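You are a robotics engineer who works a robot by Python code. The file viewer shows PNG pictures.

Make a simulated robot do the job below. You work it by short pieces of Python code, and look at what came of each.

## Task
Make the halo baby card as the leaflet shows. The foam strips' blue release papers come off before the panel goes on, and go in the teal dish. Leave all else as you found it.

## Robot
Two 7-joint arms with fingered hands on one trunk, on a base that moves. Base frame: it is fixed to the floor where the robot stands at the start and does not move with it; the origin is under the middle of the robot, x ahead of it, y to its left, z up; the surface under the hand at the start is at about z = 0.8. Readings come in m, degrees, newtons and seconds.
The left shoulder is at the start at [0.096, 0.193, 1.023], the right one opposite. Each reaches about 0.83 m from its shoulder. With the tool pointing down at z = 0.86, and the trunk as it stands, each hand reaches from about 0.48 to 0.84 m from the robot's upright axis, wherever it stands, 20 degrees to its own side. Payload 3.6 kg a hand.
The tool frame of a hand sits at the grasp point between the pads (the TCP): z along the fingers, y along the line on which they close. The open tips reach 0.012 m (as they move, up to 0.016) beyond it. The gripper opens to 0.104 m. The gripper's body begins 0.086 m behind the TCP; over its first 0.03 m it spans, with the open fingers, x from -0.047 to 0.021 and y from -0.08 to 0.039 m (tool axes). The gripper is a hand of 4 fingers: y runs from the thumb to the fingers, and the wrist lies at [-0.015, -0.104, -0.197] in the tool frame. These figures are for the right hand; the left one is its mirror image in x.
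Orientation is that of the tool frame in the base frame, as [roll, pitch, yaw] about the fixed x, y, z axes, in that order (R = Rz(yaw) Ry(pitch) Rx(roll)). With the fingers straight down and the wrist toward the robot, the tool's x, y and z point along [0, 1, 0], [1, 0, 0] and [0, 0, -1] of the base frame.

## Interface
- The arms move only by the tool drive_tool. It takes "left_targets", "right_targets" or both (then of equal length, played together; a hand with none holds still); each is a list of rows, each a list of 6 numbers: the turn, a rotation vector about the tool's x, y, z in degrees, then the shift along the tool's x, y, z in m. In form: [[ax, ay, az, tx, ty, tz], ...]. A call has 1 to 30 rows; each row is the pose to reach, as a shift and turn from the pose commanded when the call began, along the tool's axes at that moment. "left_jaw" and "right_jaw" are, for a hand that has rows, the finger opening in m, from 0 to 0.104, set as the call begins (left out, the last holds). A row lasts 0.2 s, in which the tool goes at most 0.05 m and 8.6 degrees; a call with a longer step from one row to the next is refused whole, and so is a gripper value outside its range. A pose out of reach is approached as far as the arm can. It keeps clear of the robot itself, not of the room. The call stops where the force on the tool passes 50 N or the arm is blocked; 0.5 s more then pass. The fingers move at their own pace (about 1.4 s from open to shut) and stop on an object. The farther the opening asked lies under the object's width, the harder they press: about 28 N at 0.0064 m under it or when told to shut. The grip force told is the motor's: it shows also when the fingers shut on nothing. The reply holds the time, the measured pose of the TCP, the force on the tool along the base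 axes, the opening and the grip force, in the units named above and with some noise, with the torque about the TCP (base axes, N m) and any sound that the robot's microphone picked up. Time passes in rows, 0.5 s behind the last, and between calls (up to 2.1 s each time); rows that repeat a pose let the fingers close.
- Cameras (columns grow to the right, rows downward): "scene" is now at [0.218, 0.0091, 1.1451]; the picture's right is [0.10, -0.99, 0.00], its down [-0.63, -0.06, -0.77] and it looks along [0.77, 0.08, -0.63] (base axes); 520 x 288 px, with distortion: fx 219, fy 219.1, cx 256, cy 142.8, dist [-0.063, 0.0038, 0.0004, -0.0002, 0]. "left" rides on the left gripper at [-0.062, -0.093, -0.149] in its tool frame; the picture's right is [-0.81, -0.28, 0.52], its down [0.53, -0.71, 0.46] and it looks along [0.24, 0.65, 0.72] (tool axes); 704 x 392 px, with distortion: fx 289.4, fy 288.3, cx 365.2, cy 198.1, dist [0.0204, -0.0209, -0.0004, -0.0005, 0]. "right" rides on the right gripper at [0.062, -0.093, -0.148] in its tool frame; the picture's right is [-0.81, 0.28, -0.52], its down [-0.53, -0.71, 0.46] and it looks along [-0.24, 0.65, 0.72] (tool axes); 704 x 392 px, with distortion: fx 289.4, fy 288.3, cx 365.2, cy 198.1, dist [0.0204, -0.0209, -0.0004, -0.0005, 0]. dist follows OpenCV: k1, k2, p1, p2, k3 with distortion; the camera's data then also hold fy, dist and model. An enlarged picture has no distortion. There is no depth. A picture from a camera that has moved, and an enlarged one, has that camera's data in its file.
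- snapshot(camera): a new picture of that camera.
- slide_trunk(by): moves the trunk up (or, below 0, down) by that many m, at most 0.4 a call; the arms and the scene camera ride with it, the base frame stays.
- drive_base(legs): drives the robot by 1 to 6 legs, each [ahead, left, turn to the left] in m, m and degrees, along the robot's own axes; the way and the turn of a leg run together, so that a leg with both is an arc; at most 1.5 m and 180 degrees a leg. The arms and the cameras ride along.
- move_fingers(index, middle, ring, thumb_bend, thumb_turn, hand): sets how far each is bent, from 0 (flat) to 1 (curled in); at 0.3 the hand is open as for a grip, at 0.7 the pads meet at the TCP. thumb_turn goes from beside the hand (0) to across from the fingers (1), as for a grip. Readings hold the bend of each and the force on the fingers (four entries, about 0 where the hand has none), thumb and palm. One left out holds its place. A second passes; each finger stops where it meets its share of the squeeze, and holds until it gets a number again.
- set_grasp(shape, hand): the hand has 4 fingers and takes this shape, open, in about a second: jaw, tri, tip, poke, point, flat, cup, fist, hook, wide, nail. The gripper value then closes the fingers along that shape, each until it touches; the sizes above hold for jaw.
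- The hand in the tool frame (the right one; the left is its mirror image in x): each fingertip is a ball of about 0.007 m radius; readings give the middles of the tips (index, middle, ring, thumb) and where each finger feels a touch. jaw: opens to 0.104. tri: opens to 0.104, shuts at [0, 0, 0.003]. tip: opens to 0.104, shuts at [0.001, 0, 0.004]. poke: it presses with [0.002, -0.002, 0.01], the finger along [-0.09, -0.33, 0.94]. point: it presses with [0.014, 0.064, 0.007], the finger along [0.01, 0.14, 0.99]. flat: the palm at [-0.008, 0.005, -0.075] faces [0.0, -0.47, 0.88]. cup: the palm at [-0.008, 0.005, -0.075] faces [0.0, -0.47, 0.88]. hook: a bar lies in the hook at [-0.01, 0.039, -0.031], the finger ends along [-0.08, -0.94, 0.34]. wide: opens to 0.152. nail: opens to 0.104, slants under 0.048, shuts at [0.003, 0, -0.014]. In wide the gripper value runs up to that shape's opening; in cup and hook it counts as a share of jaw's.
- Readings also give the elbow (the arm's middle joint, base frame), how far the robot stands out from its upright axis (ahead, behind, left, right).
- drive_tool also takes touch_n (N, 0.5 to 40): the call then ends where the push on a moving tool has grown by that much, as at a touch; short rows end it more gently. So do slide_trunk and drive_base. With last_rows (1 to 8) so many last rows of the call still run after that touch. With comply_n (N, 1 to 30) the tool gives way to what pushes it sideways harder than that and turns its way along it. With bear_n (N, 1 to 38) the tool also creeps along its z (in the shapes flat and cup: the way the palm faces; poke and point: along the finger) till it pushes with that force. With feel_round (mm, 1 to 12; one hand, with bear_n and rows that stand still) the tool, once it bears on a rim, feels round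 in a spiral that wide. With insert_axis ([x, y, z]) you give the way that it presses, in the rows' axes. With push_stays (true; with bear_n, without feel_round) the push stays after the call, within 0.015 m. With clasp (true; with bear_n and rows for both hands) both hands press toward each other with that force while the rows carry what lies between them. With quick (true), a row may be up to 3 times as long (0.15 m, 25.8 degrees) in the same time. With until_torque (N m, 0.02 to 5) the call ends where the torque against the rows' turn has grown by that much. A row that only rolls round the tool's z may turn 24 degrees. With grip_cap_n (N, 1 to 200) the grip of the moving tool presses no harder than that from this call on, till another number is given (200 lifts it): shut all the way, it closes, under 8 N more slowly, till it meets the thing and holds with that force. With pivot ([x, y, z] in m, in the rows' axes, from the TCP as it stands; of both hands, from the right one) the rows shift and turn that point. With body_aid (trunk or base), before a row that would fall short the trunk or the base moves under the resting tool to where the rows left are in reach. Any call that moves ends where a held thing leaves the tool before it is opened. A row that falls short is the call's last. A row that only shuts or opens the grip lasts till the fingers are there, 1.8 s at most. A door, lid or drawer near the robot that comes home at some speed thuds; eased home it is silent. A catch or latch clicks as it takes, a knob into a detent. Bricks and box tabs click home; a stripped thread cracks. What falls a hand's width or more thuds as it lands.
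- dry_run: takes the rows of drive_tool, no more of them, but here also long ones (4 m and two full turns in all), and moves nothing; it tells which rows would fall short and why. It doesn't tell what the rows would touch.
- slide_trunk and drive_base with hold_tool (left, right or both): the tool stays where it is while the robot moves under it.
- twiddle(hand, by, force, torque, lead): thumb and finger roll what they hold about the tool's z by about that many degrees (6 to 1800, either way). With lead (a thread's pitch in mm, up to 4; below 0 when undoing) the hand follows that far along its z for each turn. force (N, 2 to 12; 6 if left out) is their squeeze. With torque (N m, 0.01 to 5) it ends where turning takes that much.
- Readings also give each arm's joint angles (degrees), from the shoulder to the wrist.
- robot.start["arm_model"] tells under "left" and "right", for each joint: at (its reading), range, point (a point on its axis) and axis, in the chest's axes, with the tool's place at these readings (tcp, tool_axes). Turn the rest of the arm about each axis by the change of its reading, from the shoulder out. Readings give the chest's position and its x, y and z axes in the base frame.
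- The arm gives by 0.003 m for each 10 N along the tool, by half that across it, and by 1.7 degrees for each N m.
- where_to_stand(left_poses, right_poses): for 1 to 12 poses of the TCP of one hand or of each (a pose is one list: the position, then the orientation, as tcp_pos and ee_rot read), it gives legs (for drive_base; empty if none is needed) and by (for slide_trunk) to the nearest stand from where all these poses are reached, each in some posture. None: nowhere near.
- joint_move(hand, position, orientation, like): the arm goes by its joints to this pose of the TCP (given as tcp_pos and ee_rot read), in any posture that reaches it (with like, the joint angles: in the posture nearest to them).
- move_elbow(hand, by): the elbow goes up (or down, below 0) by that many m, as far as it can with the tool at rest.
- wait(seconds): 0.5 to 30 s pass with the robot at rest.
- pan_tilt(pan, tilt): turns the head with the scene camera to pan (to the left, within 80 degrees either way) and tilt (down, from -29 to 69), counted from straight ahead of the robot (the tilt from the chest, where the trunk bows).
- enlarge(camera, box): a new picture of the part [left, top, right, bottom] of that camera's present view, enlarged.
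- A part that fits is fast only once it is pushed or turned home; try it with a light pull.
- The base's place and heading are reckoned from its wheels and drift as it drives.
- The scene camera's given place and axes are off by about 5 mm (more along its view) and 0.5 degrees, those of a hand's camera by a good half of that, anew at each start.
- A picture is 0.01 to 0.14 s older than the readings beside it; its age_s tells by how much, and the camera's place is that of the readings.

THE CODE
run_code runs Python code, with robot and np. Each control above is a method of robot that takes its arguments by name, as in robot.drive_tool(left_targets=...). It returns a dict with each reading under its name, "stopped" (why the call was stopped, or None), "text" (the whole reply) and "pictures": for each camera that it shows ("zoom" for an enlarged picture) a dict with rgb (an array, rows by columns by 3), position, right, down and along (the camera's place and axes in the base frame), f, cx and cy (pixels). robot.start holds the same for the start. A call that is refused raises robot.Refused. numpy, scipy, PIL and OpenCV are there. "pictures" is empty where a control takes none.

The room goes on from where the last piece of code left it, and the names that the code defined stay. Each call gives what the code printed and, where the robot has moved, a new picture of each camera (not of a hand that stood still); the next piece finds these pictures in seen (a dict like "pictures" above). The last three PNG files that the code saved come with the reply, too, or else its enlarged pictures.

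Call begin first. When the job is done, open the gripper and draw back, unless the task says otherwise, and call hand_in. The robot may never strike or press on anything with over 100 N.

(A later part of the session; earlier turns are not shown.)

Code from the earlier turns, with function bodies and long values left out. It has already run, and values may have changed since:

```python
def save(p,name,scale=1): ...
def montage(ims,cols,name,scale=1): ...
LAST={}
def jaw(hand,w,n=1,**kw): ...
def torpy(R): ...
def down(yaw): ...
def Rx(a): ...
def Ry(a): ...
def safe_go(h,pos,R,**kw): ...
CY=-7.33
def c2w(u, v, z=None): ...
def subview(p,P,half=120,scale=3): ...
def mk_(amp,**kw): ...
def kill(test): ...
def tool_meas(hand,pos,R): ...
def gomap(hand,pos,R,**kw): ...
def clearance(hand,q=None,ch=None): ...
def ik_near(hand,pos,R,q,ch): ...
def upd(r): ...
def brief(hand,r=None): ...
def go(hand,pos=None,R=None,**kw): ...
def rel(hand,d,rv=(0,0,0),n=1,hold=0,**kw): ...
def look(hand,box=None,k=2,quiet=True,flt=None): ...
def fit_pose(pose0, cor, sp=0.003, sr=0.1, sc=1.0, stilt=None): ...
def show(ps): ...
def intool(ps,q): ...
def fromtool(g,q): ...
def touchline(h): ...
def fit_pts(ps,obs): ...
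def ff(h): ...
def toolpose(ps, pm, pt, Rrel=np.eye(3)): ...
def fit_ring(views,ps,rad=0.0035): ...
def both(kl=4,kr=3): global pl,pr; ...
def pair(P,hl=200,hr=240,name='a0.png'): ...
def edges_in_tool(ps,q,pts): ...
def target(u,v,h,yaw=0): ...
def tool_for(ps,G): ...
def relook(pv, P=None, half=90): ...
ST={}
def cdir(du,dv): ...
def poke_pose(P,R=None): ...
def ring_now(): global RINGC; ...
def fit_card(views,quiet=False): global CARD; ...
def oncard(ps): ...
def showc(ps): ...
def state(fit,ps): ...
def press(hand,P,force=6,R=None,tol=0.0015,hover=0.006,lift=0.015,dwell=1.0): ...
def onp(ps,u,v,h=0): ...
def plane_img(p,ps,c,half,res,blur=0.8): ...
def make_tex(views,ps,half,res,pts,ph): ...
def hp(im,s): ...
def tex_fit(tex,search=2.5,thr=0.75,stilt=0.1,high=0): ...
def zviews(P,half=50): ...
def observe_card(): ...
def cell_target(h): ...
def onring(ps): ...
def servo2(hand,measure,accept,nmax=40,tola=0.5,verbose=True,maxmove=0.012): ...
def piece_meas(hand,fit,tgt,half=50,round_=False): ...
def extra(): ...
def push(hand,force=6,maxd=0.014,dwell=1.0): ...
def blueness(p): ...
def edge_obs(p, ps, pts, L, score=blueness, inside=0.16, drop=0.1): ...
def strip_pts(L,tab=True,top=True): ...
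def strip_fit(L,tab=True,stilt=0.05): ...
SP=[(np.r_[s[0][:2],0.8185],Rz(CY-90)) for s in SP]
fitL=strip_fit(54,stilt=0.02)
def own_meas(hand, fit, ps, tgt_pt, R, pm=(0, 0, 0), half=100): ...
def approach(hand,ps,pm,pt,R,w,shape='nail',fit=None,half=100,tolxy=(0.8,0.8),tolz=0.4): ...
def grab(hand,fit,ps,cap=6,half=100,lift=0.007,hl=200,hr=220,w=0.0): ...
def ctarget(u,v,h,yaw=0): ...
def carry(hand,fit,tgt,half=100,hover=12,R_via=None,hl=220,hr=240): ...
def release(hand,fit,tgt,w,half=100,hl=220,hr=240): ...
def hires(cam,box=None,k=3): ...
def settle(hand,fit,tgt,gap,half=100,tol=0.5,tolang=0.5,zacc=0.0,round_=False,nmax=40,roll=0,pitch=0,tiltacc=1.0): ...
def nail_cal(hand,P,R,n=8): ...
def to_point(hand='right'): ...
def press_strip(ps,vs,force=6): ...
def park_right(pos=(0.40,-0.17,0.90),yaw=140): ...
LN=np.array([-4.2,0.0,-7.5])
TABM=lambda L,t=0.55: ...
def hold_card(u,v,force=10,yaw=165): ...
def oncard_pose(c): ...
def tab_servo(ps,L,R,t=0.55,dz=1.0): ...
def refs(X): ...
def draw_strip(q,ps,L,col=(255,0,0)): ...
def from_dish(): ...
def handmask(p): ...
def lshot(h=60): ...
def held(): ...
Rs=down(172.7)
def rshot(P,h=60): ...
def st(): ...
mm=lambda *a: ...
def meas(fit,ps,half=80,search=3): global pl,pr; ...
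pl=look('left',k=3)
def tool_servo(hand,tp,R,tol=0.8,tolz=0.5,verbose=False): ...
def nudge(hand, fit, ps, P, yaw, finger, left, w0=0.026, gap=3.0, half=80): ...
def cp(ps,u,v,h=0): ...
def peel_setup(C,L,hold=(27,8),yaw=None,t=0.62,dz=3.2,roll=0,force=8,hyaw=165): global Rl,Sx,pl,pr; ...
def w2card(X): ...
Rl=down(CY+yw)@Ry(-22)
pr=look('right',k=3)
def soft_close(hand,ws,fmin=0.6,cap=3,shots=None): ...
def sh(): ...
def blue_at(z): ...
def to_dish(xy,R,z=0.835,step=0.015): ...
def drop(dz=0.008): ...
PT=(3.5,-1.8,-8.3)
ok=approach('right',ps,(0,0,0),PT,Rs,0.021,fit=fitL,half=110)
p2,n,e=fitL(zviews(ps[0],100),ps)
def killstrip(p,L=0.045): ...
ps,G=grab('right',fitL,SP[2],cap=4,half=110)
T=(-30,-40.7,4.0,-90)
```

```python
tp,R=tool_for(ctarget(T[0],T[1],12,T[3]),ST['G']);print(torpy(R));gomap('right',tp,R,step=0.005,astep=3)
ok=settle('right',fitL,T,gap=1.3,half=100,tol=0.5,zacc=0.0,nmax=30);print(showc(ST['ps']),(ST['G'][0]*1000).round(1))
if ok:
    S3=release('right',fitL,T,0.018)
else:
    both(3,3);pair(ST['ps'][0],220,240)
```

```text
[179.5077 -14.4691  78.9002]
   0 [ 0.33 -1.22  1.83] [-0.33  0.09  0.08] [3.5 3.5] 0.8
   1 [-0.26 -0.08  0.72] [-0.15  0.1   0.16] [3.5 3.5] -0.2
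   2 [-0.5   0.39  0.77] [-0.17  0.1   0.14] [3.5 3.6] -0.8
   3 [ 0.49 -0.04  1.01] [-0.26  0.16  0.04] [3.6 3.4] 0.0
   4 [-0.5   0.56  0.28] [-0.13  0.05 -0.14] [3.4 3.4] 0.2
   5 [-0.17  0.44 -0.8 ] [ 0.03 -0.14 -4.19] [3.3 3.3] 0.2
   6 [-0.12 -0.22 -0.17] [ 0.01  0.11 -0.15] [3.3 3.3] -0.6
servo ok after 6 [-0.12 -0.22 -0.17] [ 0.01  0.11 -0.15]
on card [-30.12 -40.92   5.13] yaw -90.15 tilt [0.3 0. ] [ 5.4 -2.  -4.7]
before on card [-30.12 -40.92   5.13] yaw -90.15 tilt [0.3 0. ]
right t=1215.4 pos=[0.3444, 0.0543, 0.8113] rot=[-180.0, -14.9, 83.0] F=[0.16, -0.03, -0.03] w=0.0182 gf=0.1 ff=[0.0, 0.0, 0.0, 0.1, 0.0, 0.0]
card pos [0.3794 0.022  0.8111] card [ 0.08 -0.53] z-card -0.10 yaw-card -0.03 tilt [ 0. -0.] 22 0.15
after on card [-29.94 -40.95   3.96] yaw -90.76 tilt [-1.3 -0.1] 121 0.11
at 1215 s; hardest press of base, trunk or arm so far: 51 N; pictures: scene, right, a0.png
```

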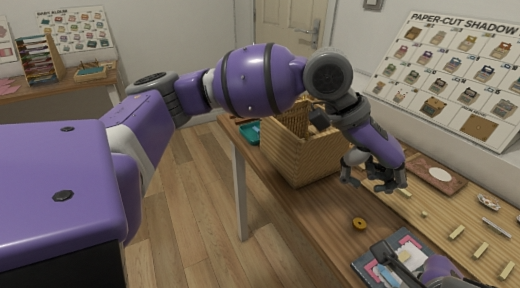

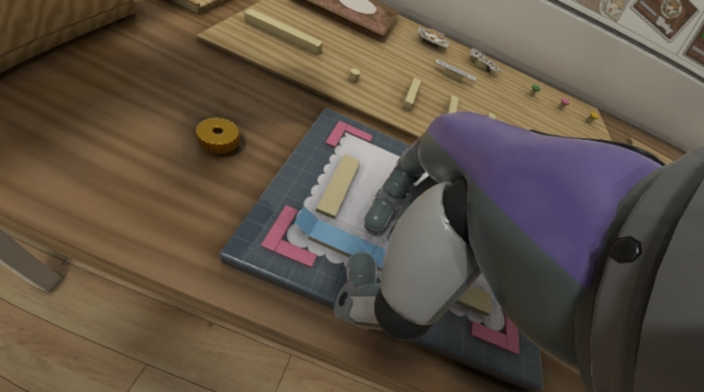

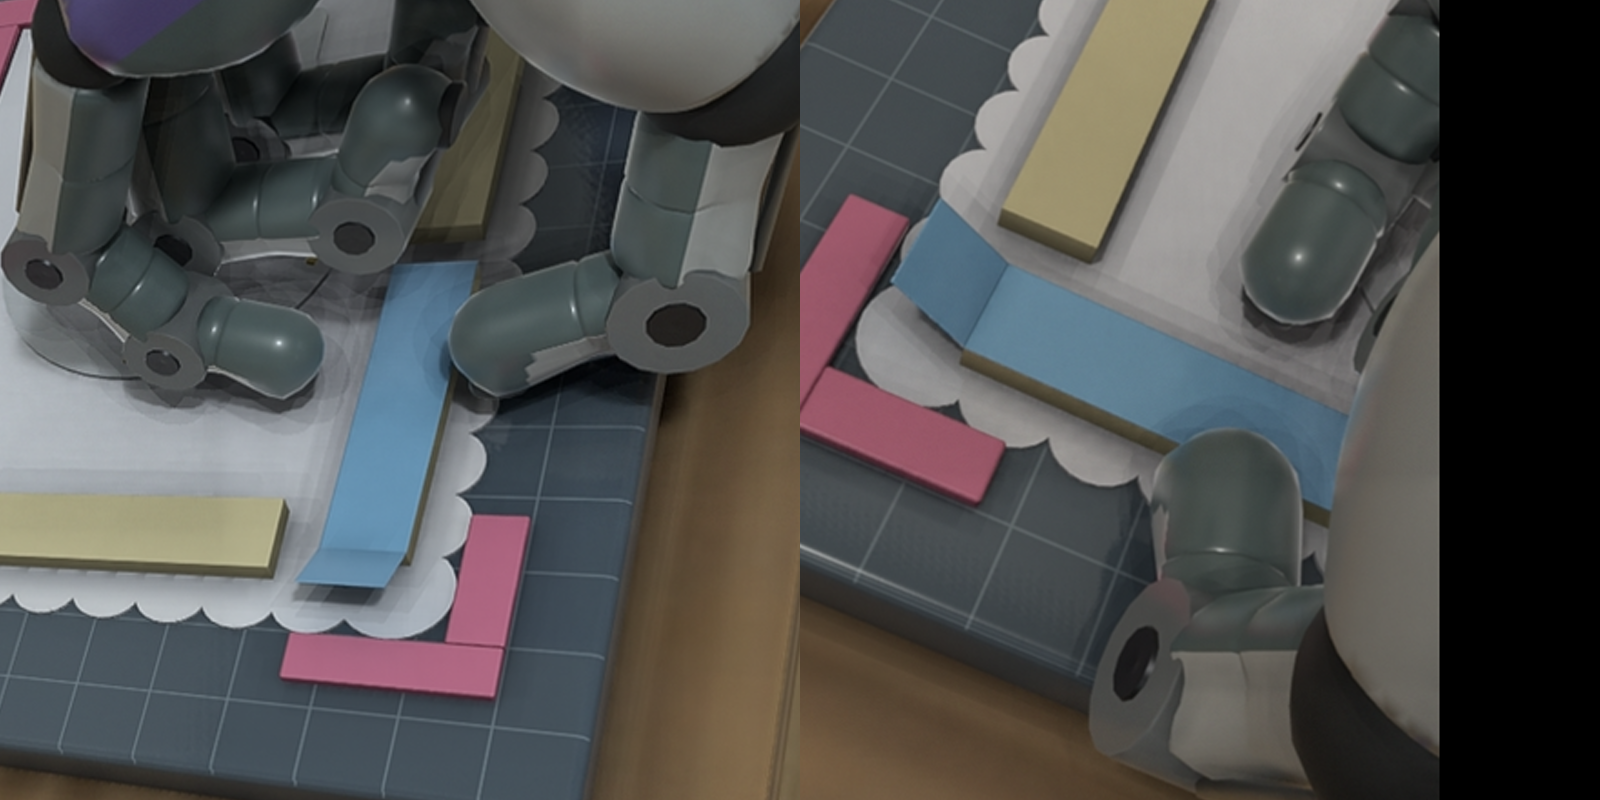

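```python
jaw('right',0.024,3)
rel('right',[0,0,0.045],n=6)
safe_go('right',[0.37,-0.03,0.87],down(150))
to_point()
for v in (0,17,-17): press('right',onp(S3,0,v),17,tol=0.0015,lift=0.018,dwell=2.0)
park_right((0.385,-0.075,0.865),150)
both(3,3);fit_card([pl,pr]);S3,n,e=fitL(zviews(S3[0],80),S3);print(showc(S3),n,e);pair(S3[0],220,240)
```

```text
servo ok after 1 [0.21 1.18 0.15] [-0.07  0.1  -0.09]
  pressed [0.07, -0.96, 12.83] [13.7  0. ] ['[[0.0161, 0.0672, 0.0052], -, -, -]'] []
servo ok after 1 [-0.21 -0.54  0.94] [-0.04 -0.08 -0.01]
  pressed [-0.98, -5.61, 15.59] [16.  0.] ['[[0.0162, 0.0655, 0.0051], -, -, -]'] []
servo ok after 1 [-0.48 -0.96  0.66] [ 0.32 -0.07 -0.13]
  pressed [-0.17, -2.84, 13.09] [12.8  0. ] ['[[0.0165, 0.066, 0.0041], -, -, -]'] []
right t=1257.5 pos=[0.3867, -0.0745, 0.8678] rot=[179.9, -0.1, 150.4] F=[0.4, -0.5, -0.4] w=0.096 gf=0.1 ff=[0.0, 0.0, 0.1, 0.0, 0.1, 0.0]
   err [0.0017 0.0005 0.0028]
card pos [0.3794 0.0218 0.8112] card [ 0.3  -0.54] z-card -0.02 yaw-card 0.04 tilt [0.  0.1] 50 0.19
on card [-30.41 -40.98   4.3 ] yaw -90.85 tilt [-1.  -0.6] 144 0.5368071212568017
at 1257 s; hardest press of base, trunk or arm so far: 51 N; pictures: scene, right, a0.png
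```

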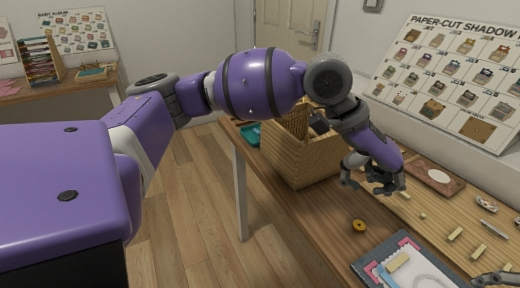

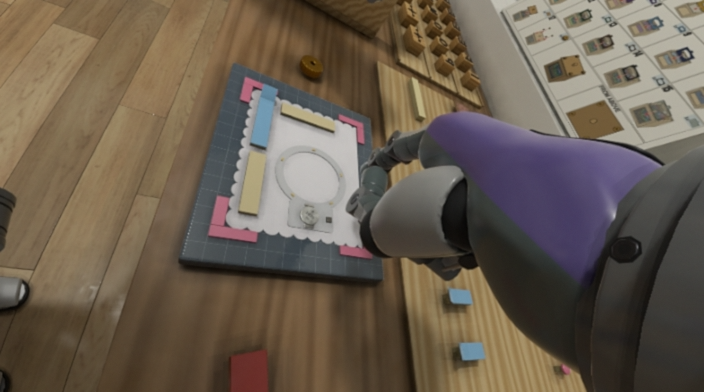

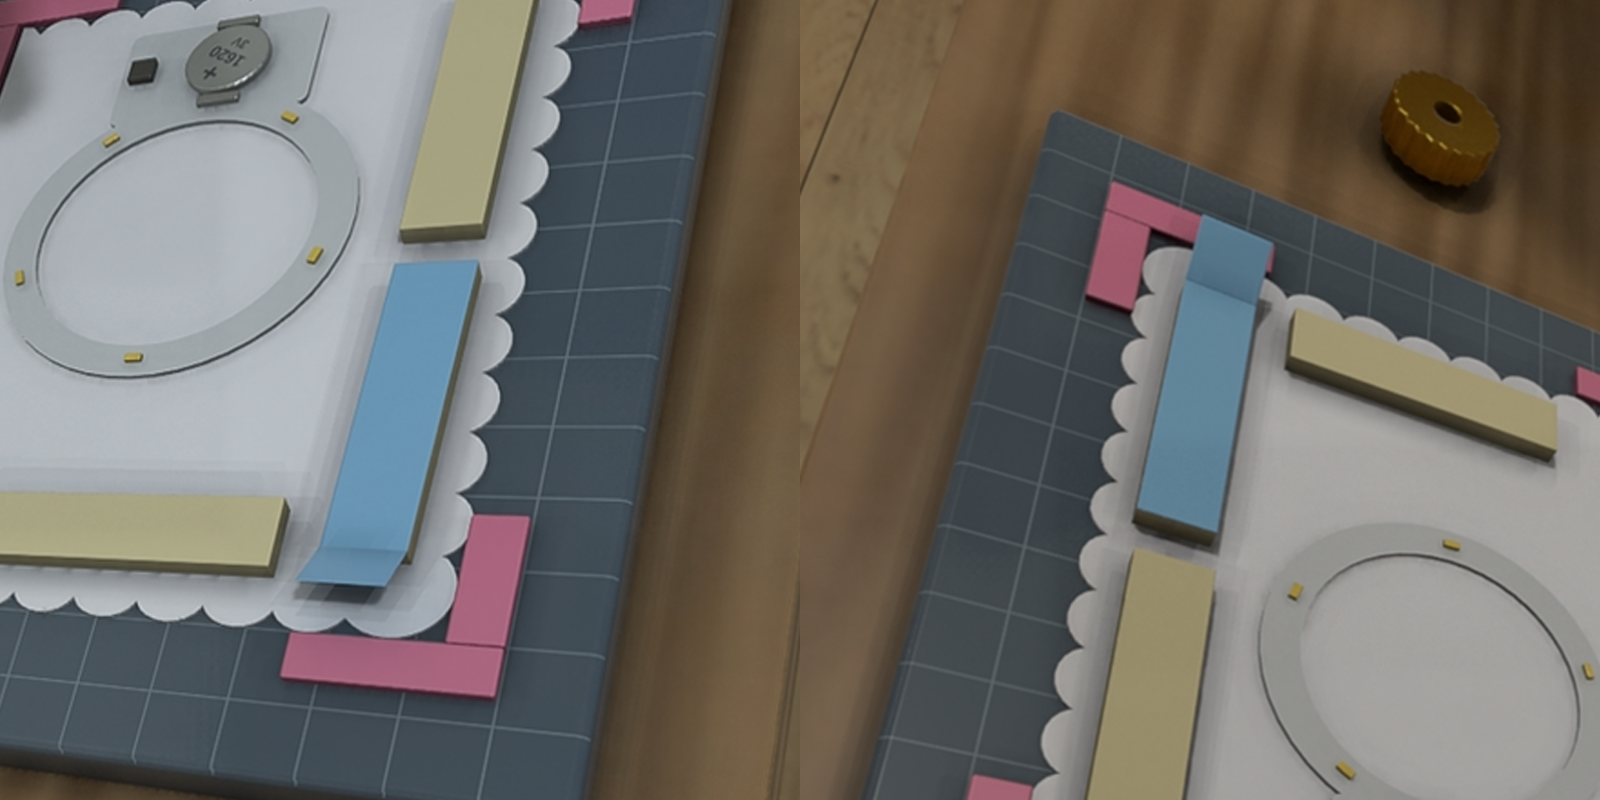

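```python
C3=oncard(S3);C3=(np.r_[C3[0][:2],4.1],C3[1])
def peel_setup(C,L,hold=(27,8),yaw=None,t=0.62,dz=2.8,roll=0,pitch=25,force=9,hyaw=165,pre=(0,0.03,0.06)):
    global pl,pr,Sx,Rl
    if hold: hold_card(*hold,force=force,yaw=hyaw)
    pl=look('left',k=3);fit_card([pl]);Sx=oncard_pose(C)
    jaw('left',0.015,3,grip_cap_n=3)
    Rl=down(CY+180+C[1] if yaw is None else yaw)@Ry(pitch)@Rx(roll)
    tp=onp(Sx,*TABM(L,t))-Rl@((LN+[0,0,-dz])/1000)
    safe_go('left',tp+pre,Rl);gomap('left',tp+[0,0,0.03],Rl,touch_n=3)
    if LAST['stopped']: raise RuntimeError('stopped')
    both(3,3);fit_card([pl,pr]);Sx=oncard_pose(C)
    tp=onp(Sx,*TABM(L,t))-Rl@((LN+[0,0,-dz])/1000)
    return tool_servo('left',tp,Rl,tol=0.55,tolz=0.35,verbose=True)
ok=peel_setup(C3,54,hold=(26,12),roll=-3)
ims=[];Pt=onp(Sx,0,-12);pr=look('right',k=3)
def sh(): lshot(80);rshot(Pt,70)
sh();brief('left');brief('right');montage(ims,2,'a0.png')
```

```text
pressed [0.46, -1.61, 7.67] [7.5 0. ] ['[[0.0157, 0.0646, 0.0047], -, -, -]'] []
card pos [0.3794 0.0222 0.8113] card [-0.08 -0.61] z-card 0.14 yaw-card 0.01 tilt [-0.  0.] 26 0.11
card pos [0.3794 0.022  0.8111] card [ 0.14 -0.58] z-card -0.07 yaw-card 0.06 tilt [-0. -0.] 17 0.21
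localize: only 2 matches
   0 [-0.89  1.86  3.32] [-0.27 -0.31  0.28] [0.1 0. ] -0.3
   1 [ 1.53 -1.26 -0.6 ] [-0.22 -0.22  0.22] [0. 0.] -0.1
   2 [ 0.28 -1.12 -0.23] [-0.26 -0.17  0.22] [0.1 0.1] 0.2
   3 [-0.06  2.    0.2 ] [-0.18 -0.16  0.22] [0. 0.] 0.7
   4 [ 0.57  0.76 -0.15] [-0.21 -0.18  0.2 ] [0.1 0. ] -0.2
   5 [ 0.02 -0.29 -0.05] [-0.21 -0.19  0.25] [0.1 0. ] 0.1
servo ok after 5 [ 0.02 -0.29 -0.05] [-0.21 -0.19  0.25]
left t=1278.2 pos=[0.3486, 0.0969, 0.8138] rot=[176.8, -24.9, 82.2] F=[-0.5, 0.3, 0.1] w=0.016 gf=0.1 ff=[0.1, 0.0, 0.0, 0.1, 0.0, 0.1]
right t=1278.2 pos=[0.3826, -0.0707, 0.8168] rot=[179.2, -0.1, 164.7] F=[0.3, -0.6, 8.0] w=0.0001 gf=0.0 ff=[7.5, 0.0, 0.0, 0.0, 0.0, 0.1]
at 1278 s; hardest press of base, trunk or arm so far: 51 N; pictures: scene, right, left, a0.png
```

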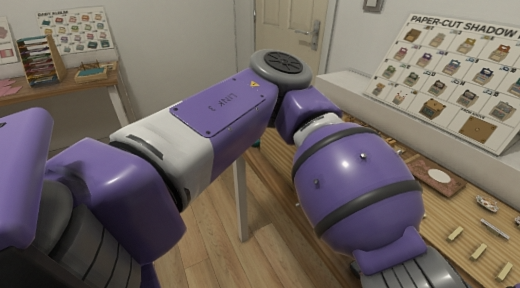

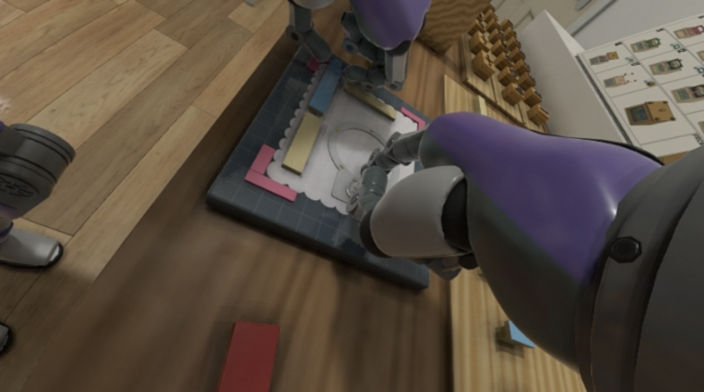

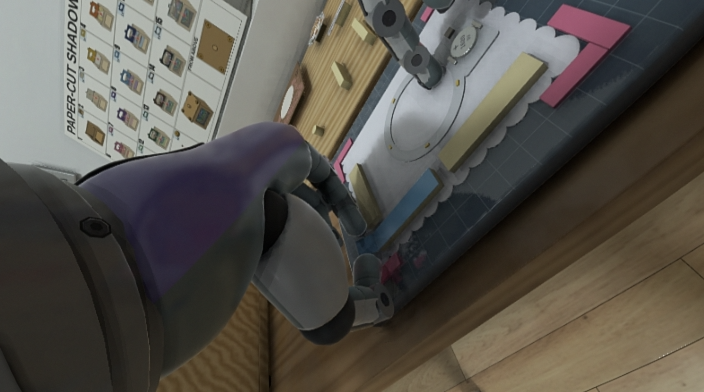

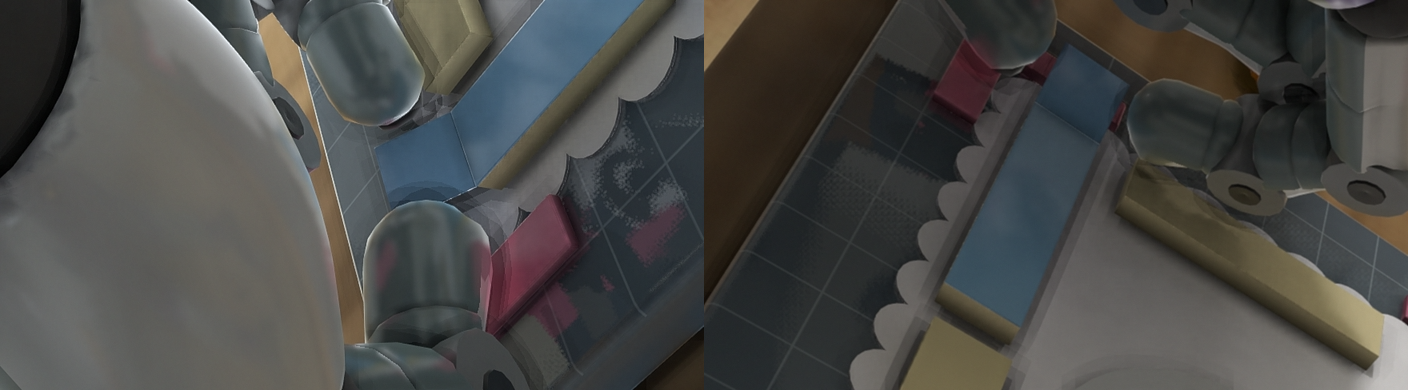

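```python
ims=[]
w=soft_close('left',[0.011,0.0074,0.0068,0.0062],shots=sh,fmin=0.6)
montage(ims,2,'a0.png');print(LAST['left_mean force'])
```

```text
0.011 0.0116 [0.1 0. ] [] None
0.0074 0.0076 [2.8 1.7] [' [[-0.0029, 0.0074, -0.0082], -, -, [-0.0048, -0.0054, -0.0083]]'] None
[-0.05, -0.28, 0.49]
at 1282 s; hardest press of base, trunk or arm so far: 51 N; pictures: scene, right, left, a0.png
```

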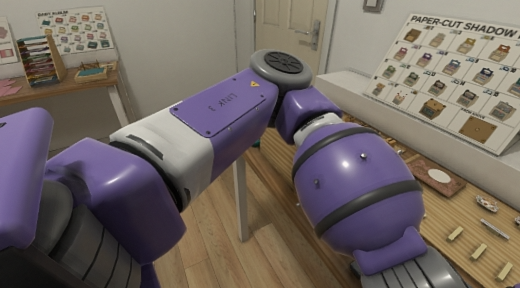

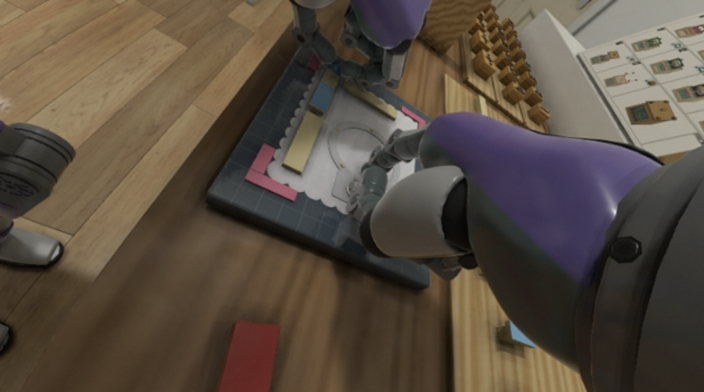

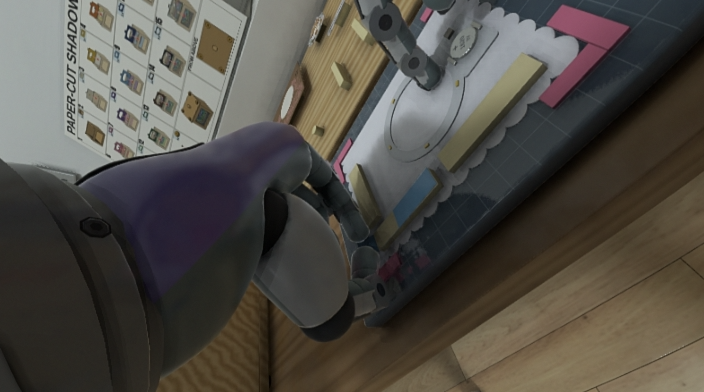

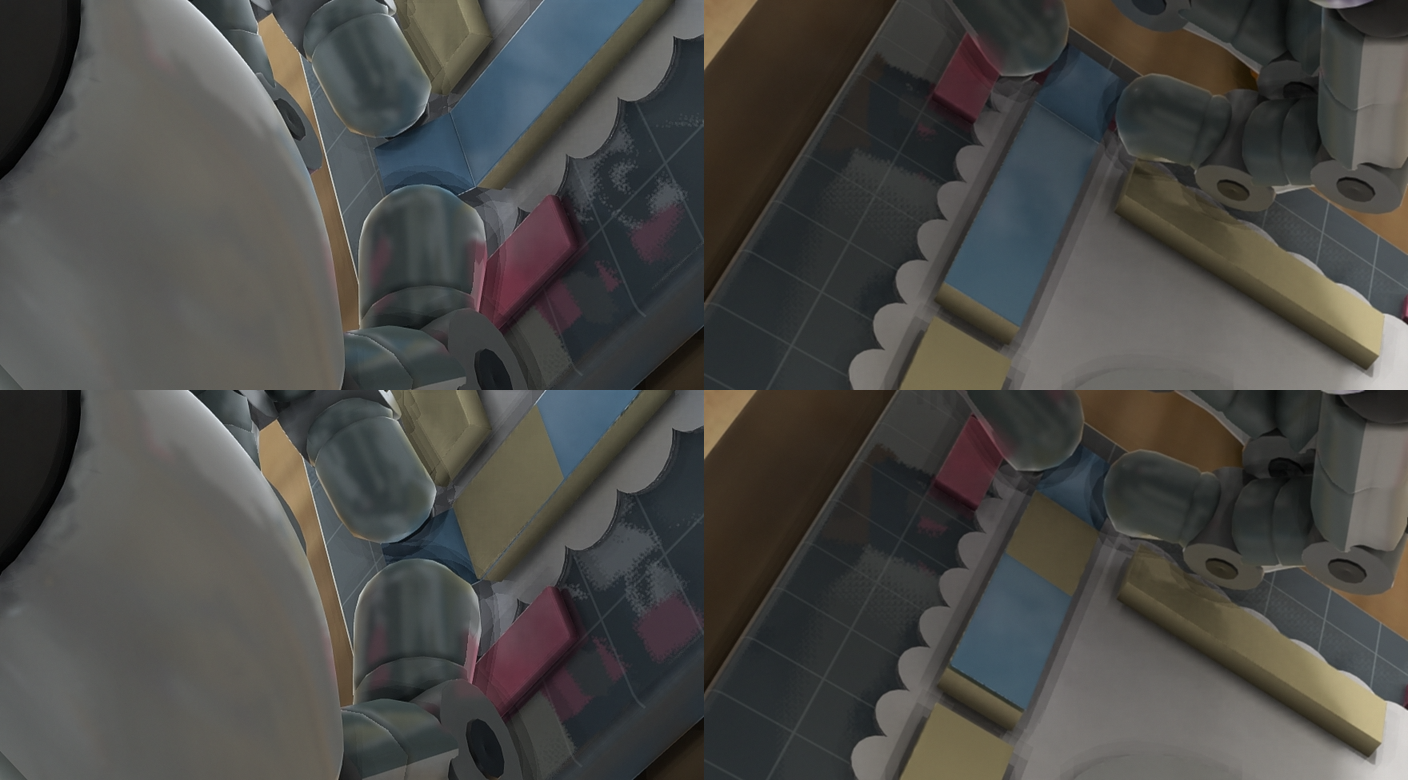

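```python
ims=[]
rel('left',[0,0,0.004],n=10,hold=2);st();print(LAST['left_mean force'],LAST['right_mean force']);sh()
montage(ims,2,'a0.png')
```

```text
1284.9 [0.3486, 0.0973, 0.8167] 0.0064 [0. 0.] [-0.9, -0.8, 0.2] [] None []
[0.31, 0.31, 0.06] [0.08, -0.88, 7.3]
at 1285 s; hardest press of base, trunk or arm so far: 51 N; pictures: scene, left, a0.png
```

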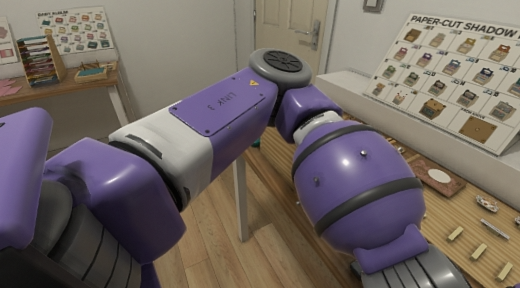

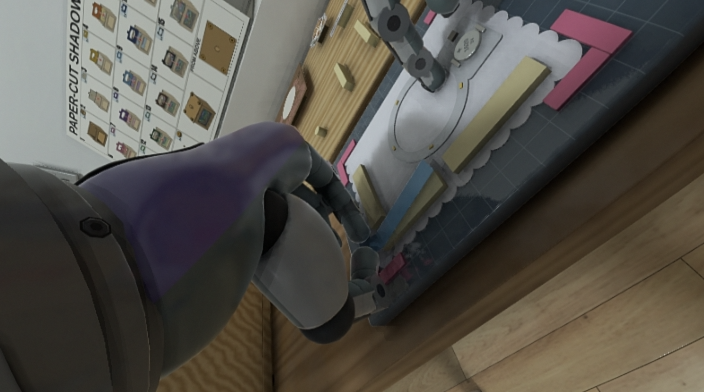

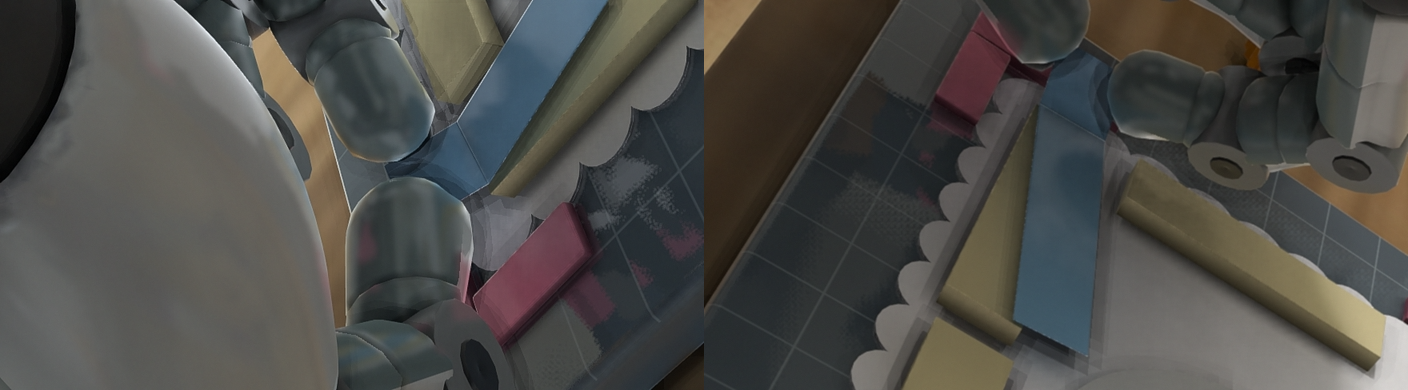

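```python
jaw('left',0.015,5);rel('left',[0,0,0.012],n=4);rel('left',cdir(-10,0)+[0,0,0.02],n=4)
rel('right',[0,0,0.012],n=3);rel('right',[0.01,-0.01,0.03],n=4);safe_go('right',[0.395,-0.06,0.86],down(155))
both(3,3);fit_card([pl,pr])
Pp=ctarget(-31,-36,4.1,-80)
for s_ in (4,3,2): Pp,n,e=strip_fit(54,True,0.2)(zviews(Pp[0],80),Pp,s_);print(showc(Pp),n,e)
qs=[subview(p,onp(Pp,0,-5),h,400/h) for p,h in ((pl,200),(pr,200))]
for q in qs: draw_strip(q,Pp,54)
montage(qs,2,'a0.png');print(cp(Pp,0,27),cp(Pp,0,-27))
```

```text
card pos [0.3794 0.0217 0.8112] card [ 0.42 -0.57] z-card -0.03 yaw-card 0.07 tilt [-0.  0.] 37 0.27
on card [-27.08 -37.41   3.99] yaw -87.11 tilt [-0.5 -0.3] 142 0.3216007639031655
on card [-27.07 -37.4    3.99] yaw -87.14 tilt [-0.7 -0.3] 138 0.3457729106080176
on card [-27.06 -37.4    4.  ] yaw -87.12 tilt [-0.6 -0.3] 138 0.33685878028243843
[ -0.0984 -36.049    3.8405] [-54.0294 -38.7603   4.1496]
at 1292 s; hardest press of base, trunk or arm so far: 51 N; pictures: scene, right, left, a0.png
```

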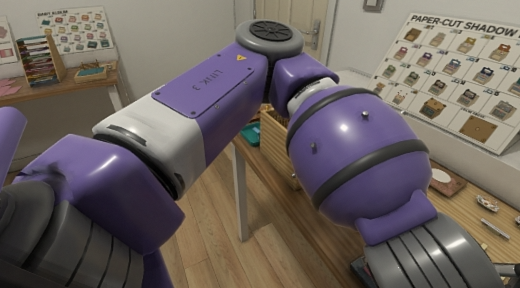

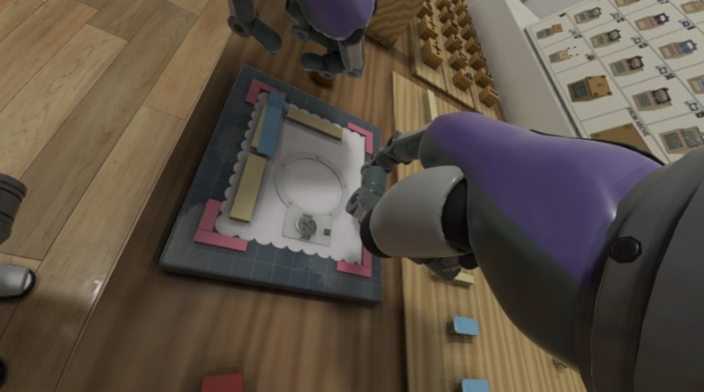

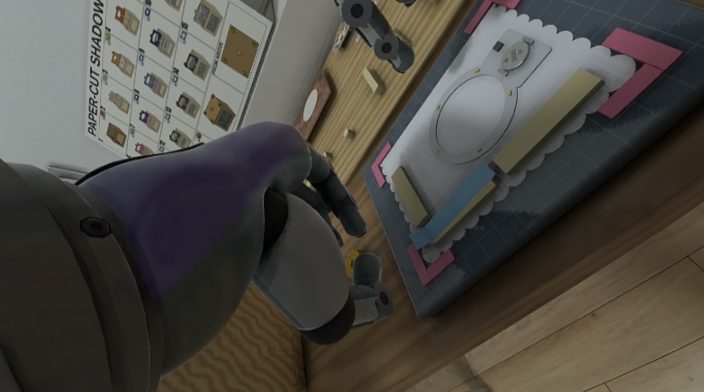

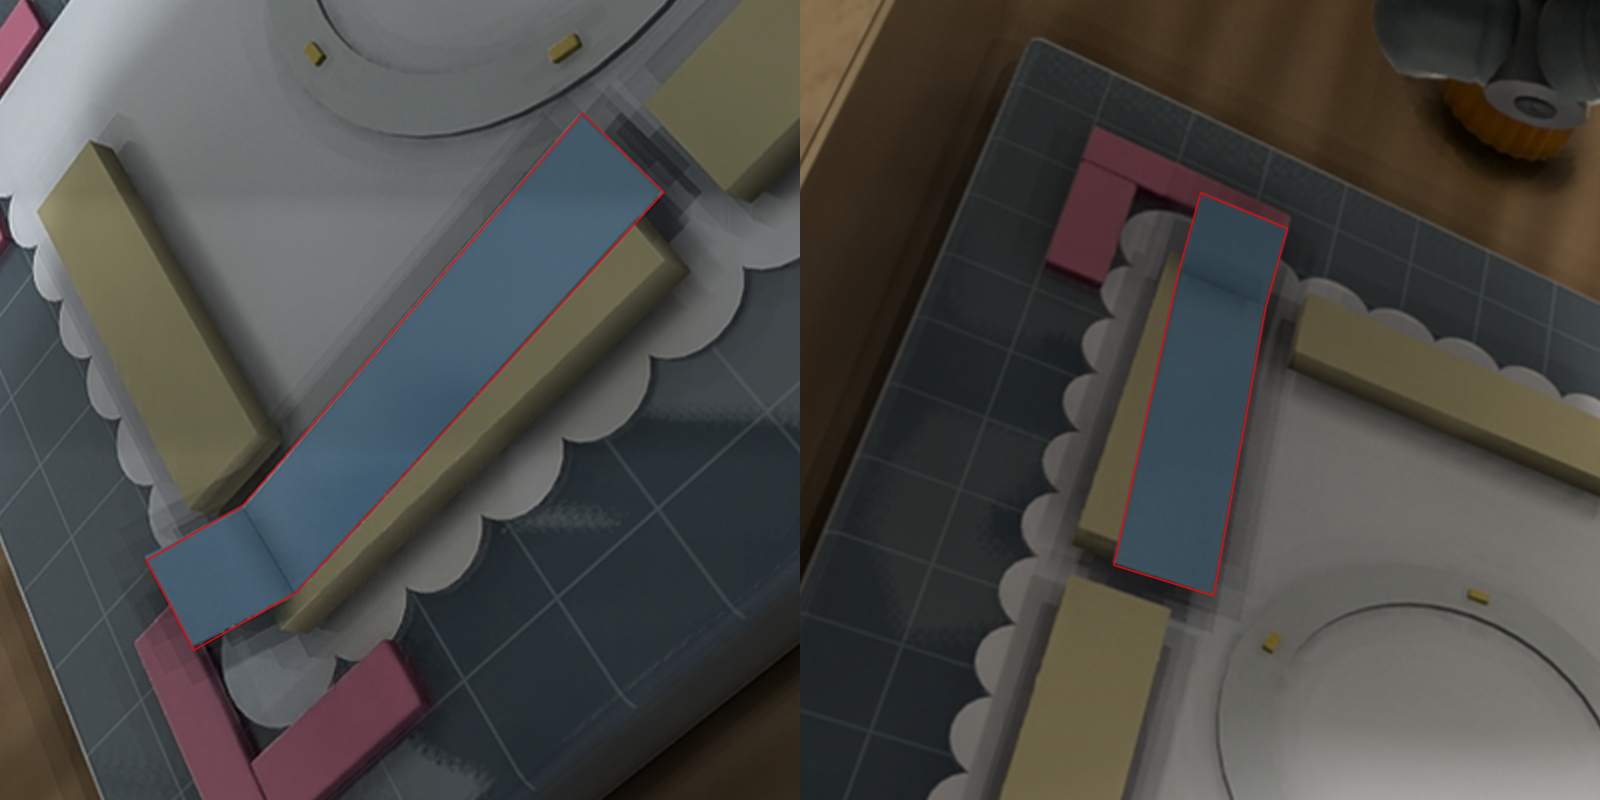

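```python
def cage(Pp,L,t=0.58,dz=2.7,pitch=27,roll=-2,yaw=None,ws=(0.011,0.0076,0.007),lift=0.006):
    global Rl,pr,Pt
    Rl=down(CY+180+oncard(Pp)[1] if yaw is None else yaw)@Ry(pitch)@Rx(roll)
    tp=onp(Pp,*TABM(L,t))-Rl@((LN+[0,0,-dz])/1000)
    gomap('left',tp+[0,0,0.02],Rl)
    if not tool_servo('left',tp,Rl,tol=0.55,tolz=0.35): raise RuntimeError('servo')
    pr=look('right',k=3);Pt=onp(Pp,0,-8);sh()
    soft_close('left',ws,fmin=0.3);sh()
    rel('left',[0,0,lift],n=8,hold=2);st();sh()
ims=[];cage(Pp,54);montage(ims,2,'a0.png')
fitLp=strip_fit(54,False,0.4)
pl=look('left',k=3);P2=(Pp[0]+[0,0,0.008],Pp[1]@Rx(4))
for s_ in (4,3,2): P2,n,e=fitLp(zviews(P2[0],90),P2,s_)
print(showc(P2),n,e,cp(P2,0,27),cp(P2,0,-27))
```

```text
localize: only 0 matches
servo ok after 8 [ 0.09 -0.59 -0.28] [-0.35  0.15  0.07]
0.011 0.0107 [0.8 0.1] [' [[-0.0058, 0.0136, -0.0061], -, -, -]'] None
0.0076 0.0082 [2. 2.] [' [[-0.0066, 0.0063, -0.007], -, -, [-0.0088, -0.0067, -0.0079]]'] None
1304.7 [0.349, 0.0943, 0.8185] 0.0072 [0.1 0.1] [0.3, -0.6, 0.5] [] None []
on card [-29.82 -37.44   9.78] yaw -85.28 tilt [-5.4  0.4] 111 0.5283842546021004 [ -2.9117 -35.2183   9.9837] [-56.727  -39.6622   9.5779]
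at 1305 s; hardest press of base, trunk or arm so far: 51 N; pictures: scene, left, a0.png
```

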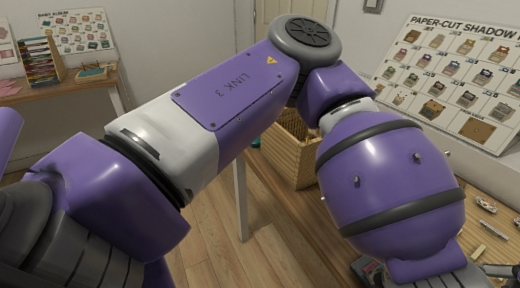

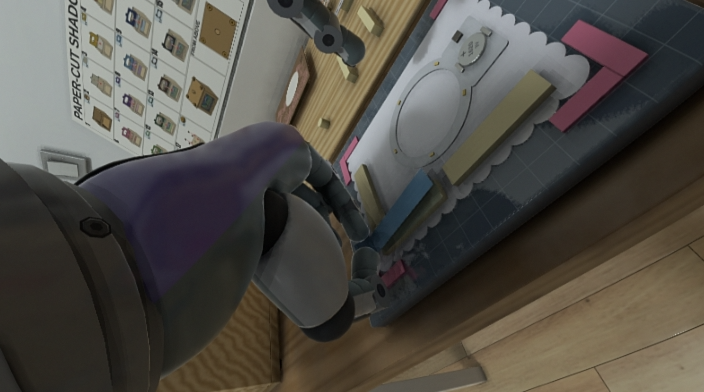

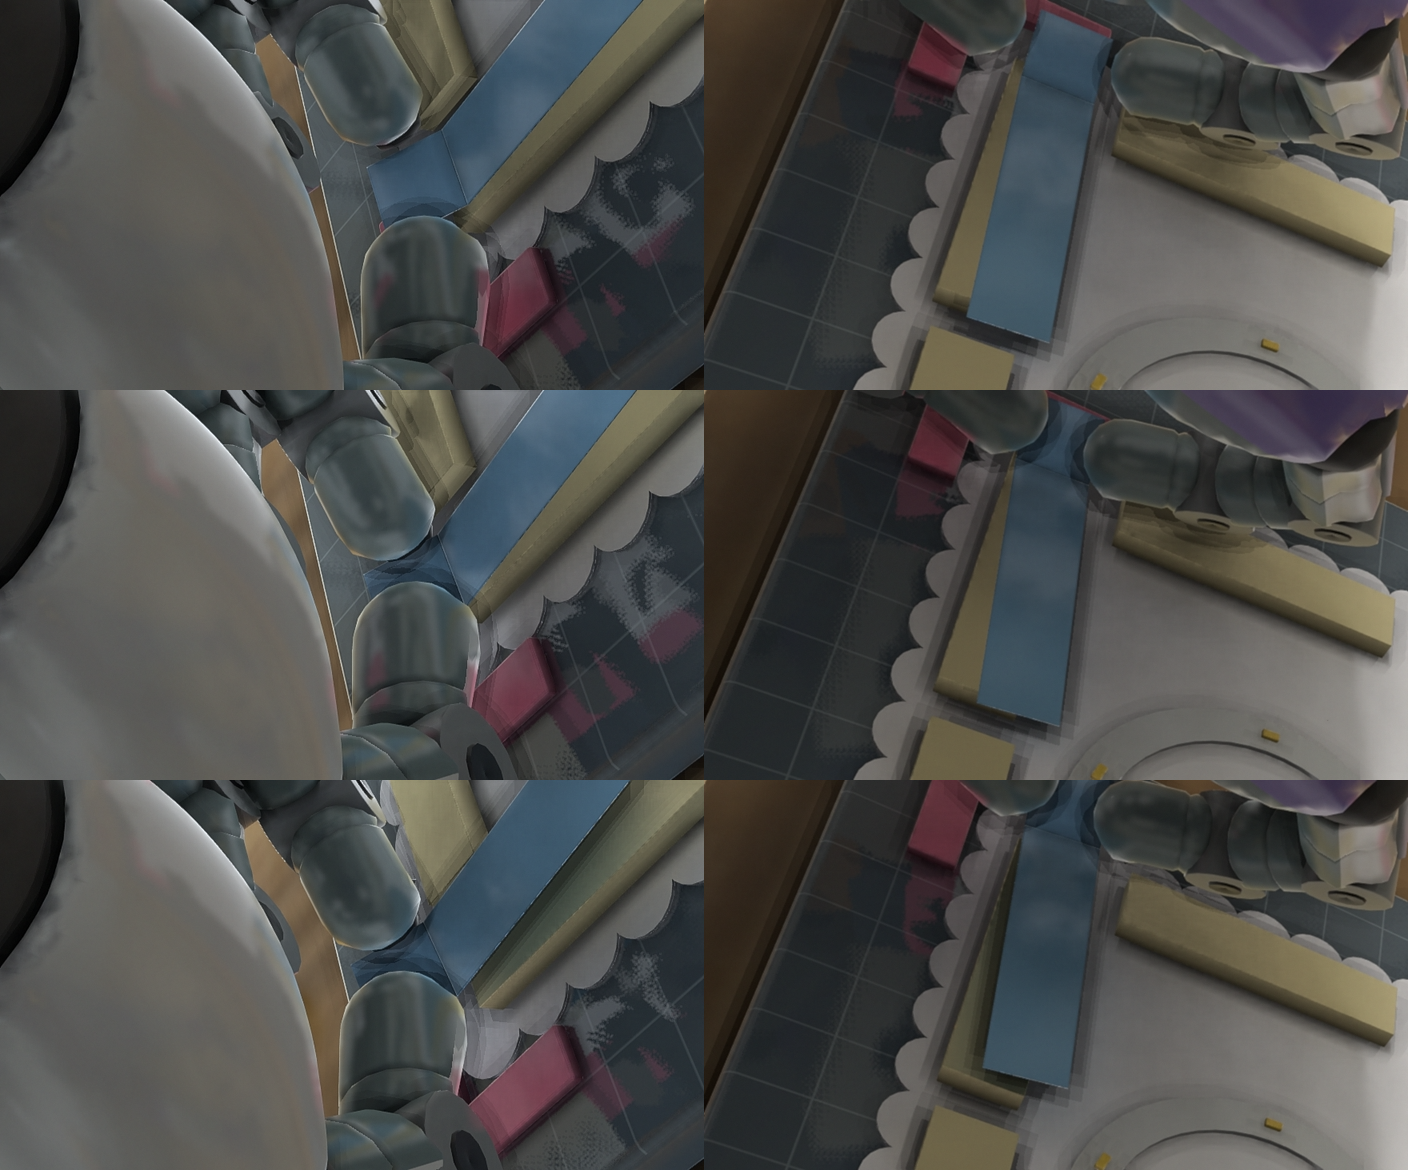

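```python
GP=intool(P2,pl)
def paper_in_tool(fit=None,half=110):
    global GP,pl
    fit=fit or fitLp
    pl=look('left',k=2);ps=fromtool(GP,pl)
    vs=[relook(pl,ps[0],half),relook(pr,ps[0],half)]
    for s_ in (2.5,1.2): ps,n,e=fit(vs,ps,s_)
    GP=intool(ps,pl);Lh=27 if fit is fitLp else 13
    print('fold in tool',((GP[0]+GP[1]@mm(0,-Lh,0))*1000-LN).round(1),'axis',GP[1][:,1].round(2),'across',GP[1][:,0].round(2),n,round(e,2),LAST['left_grip_width'])
ims=[];paper_in_tool();lshot(50)
Rd=down(80)@Ry(-8)
go('left',c2w(-45,-15,0.835),None,step=0.01);go('left',c2w(-35,-10,0.84),Rd,step=0.01,astep=4);paper_in_tool();lshot(50)
def shake():
    for d in ([0.015,0.02,0.01],[0.0,-0.04,0.0],[0,0.04,0.015],[0.02,0.0,-0.015],[-0.02,-0.03,0.02],[-0.015,0.01,-0.03]): rel('left',d,n=1)
for k in range(2): shake();paper_in_tool();lshot(50)
montage(ims,2,'a0.png')
```

```text
fold in tool [-5.8  0.1 -0.8] axis [-0.89  0.05 -0.45] across [-0.08 -1.    0.05] 114 0.36 0.0072
left t=1306.0 pos=[0.3699, 0.0683, 0.8379] rot=[178.2, -26.6, 85.7] F=[0.1, 0.8, 0.1] w=0.0072 gf=0.8 ff=[0.1, 0.0, 0.0, 0.1, 0.0, 0.0]
   err [-0.0009 -0.0003  0.0029]
fold in tool [-6.2 -0.3 -1.2] axis [-0.91  0.06 -0.42] across [-0.08 -1.    0.04] 111 0.2 0.0072
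fold in tool [-6.4  1.8  0.9] axis [-0.9   0.03 -0.44] across [-0.07 -1.    0.07] 110 0.25 0.0072
fold in tool [-5.8  0.6 -0.4] axis [-0.9   0.05 -0.43] across [-0.08 -1.    0.05] 109 0.22 0.0072
at 1316 s; hardest press of base, trunk or arm so far: 51 N; pictures: scene, left, a0.png
```

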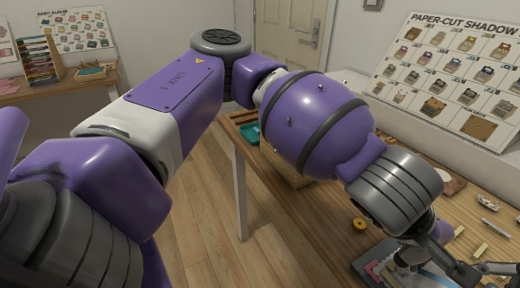

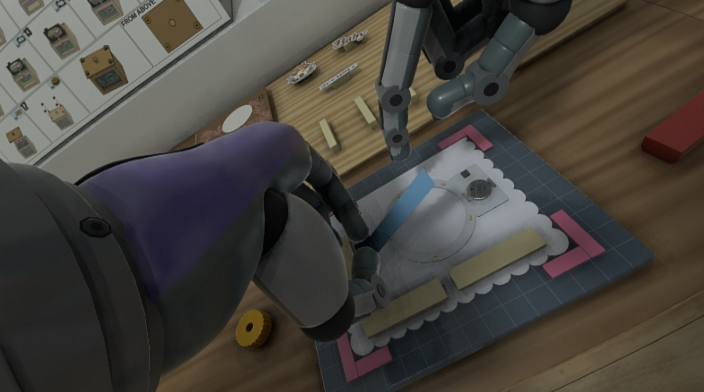

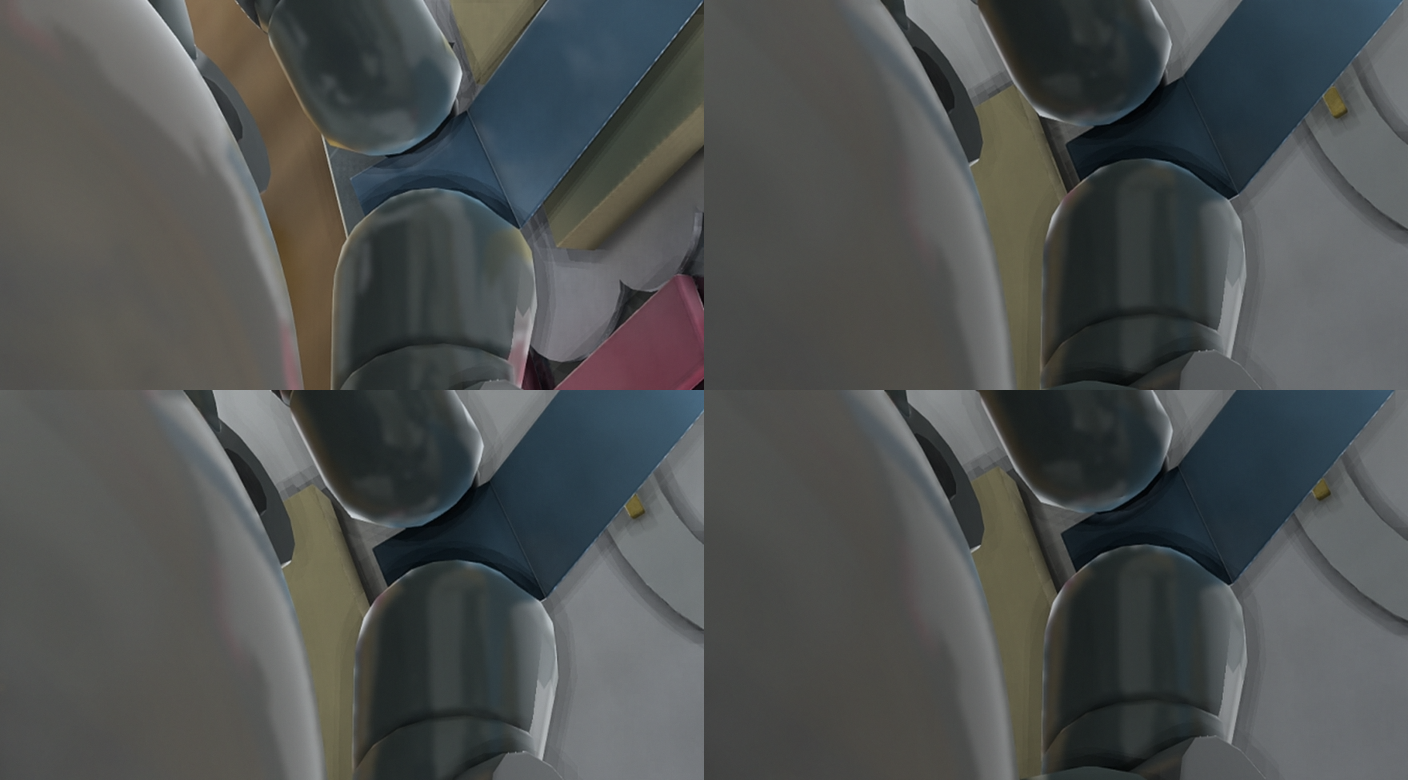

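```python
ims=[]
to_dish((0.458,0.582),Rd,z=0.832)
save(hires('left',[250,100,560,392],3),'a1.png');montage(ims,2,'a0.png',0.6)
```

```text
[0.3896, 0.0772, 0.9018] [0. 0.] 0.0072 None
[0.4229, 0.15, 1.0] [0. 0.] 0.0072 None
blue 0.1248 0.1328
every row is in reach
left t=1325.8 pos=[0.4568, 0.5841, 1.003] rot=[179.9, 7.9, 80.0] F=[0.0, 1.2, -0.2] w=0.0072 gf=0.5 ff=[0.1, 0.0, 0.1, 0.1, 0.0, 0.0]
   err [-0.0012  0.0021  0.003 ]
[0.4568, 0.5841, 1.003] [0.1 0. ] 0.0072 None
left t=1327.8 pos=[0.4568, 0.5792, 0.8876] rot=[180.0, 7.8, 80.0] F=[-0.5, -0.2, 0.3] w=0.0072 gf=1.2 ff=[0.0, 0.0, 0.1, 0.0, 0.1, 0.1]
   err [-0.0012 -0.0028 -0.0024]
[0.4568, 0.5792, 0.8876] [0.  0.1] 0.0072 None
[0.458, 0.582, 0.8315] [0.  0.1] 0.0072 None
at 1330 s; hardest press of base, trunk or arm so far: 51 N; pictures: scene, left, a1.png, a0.png
```

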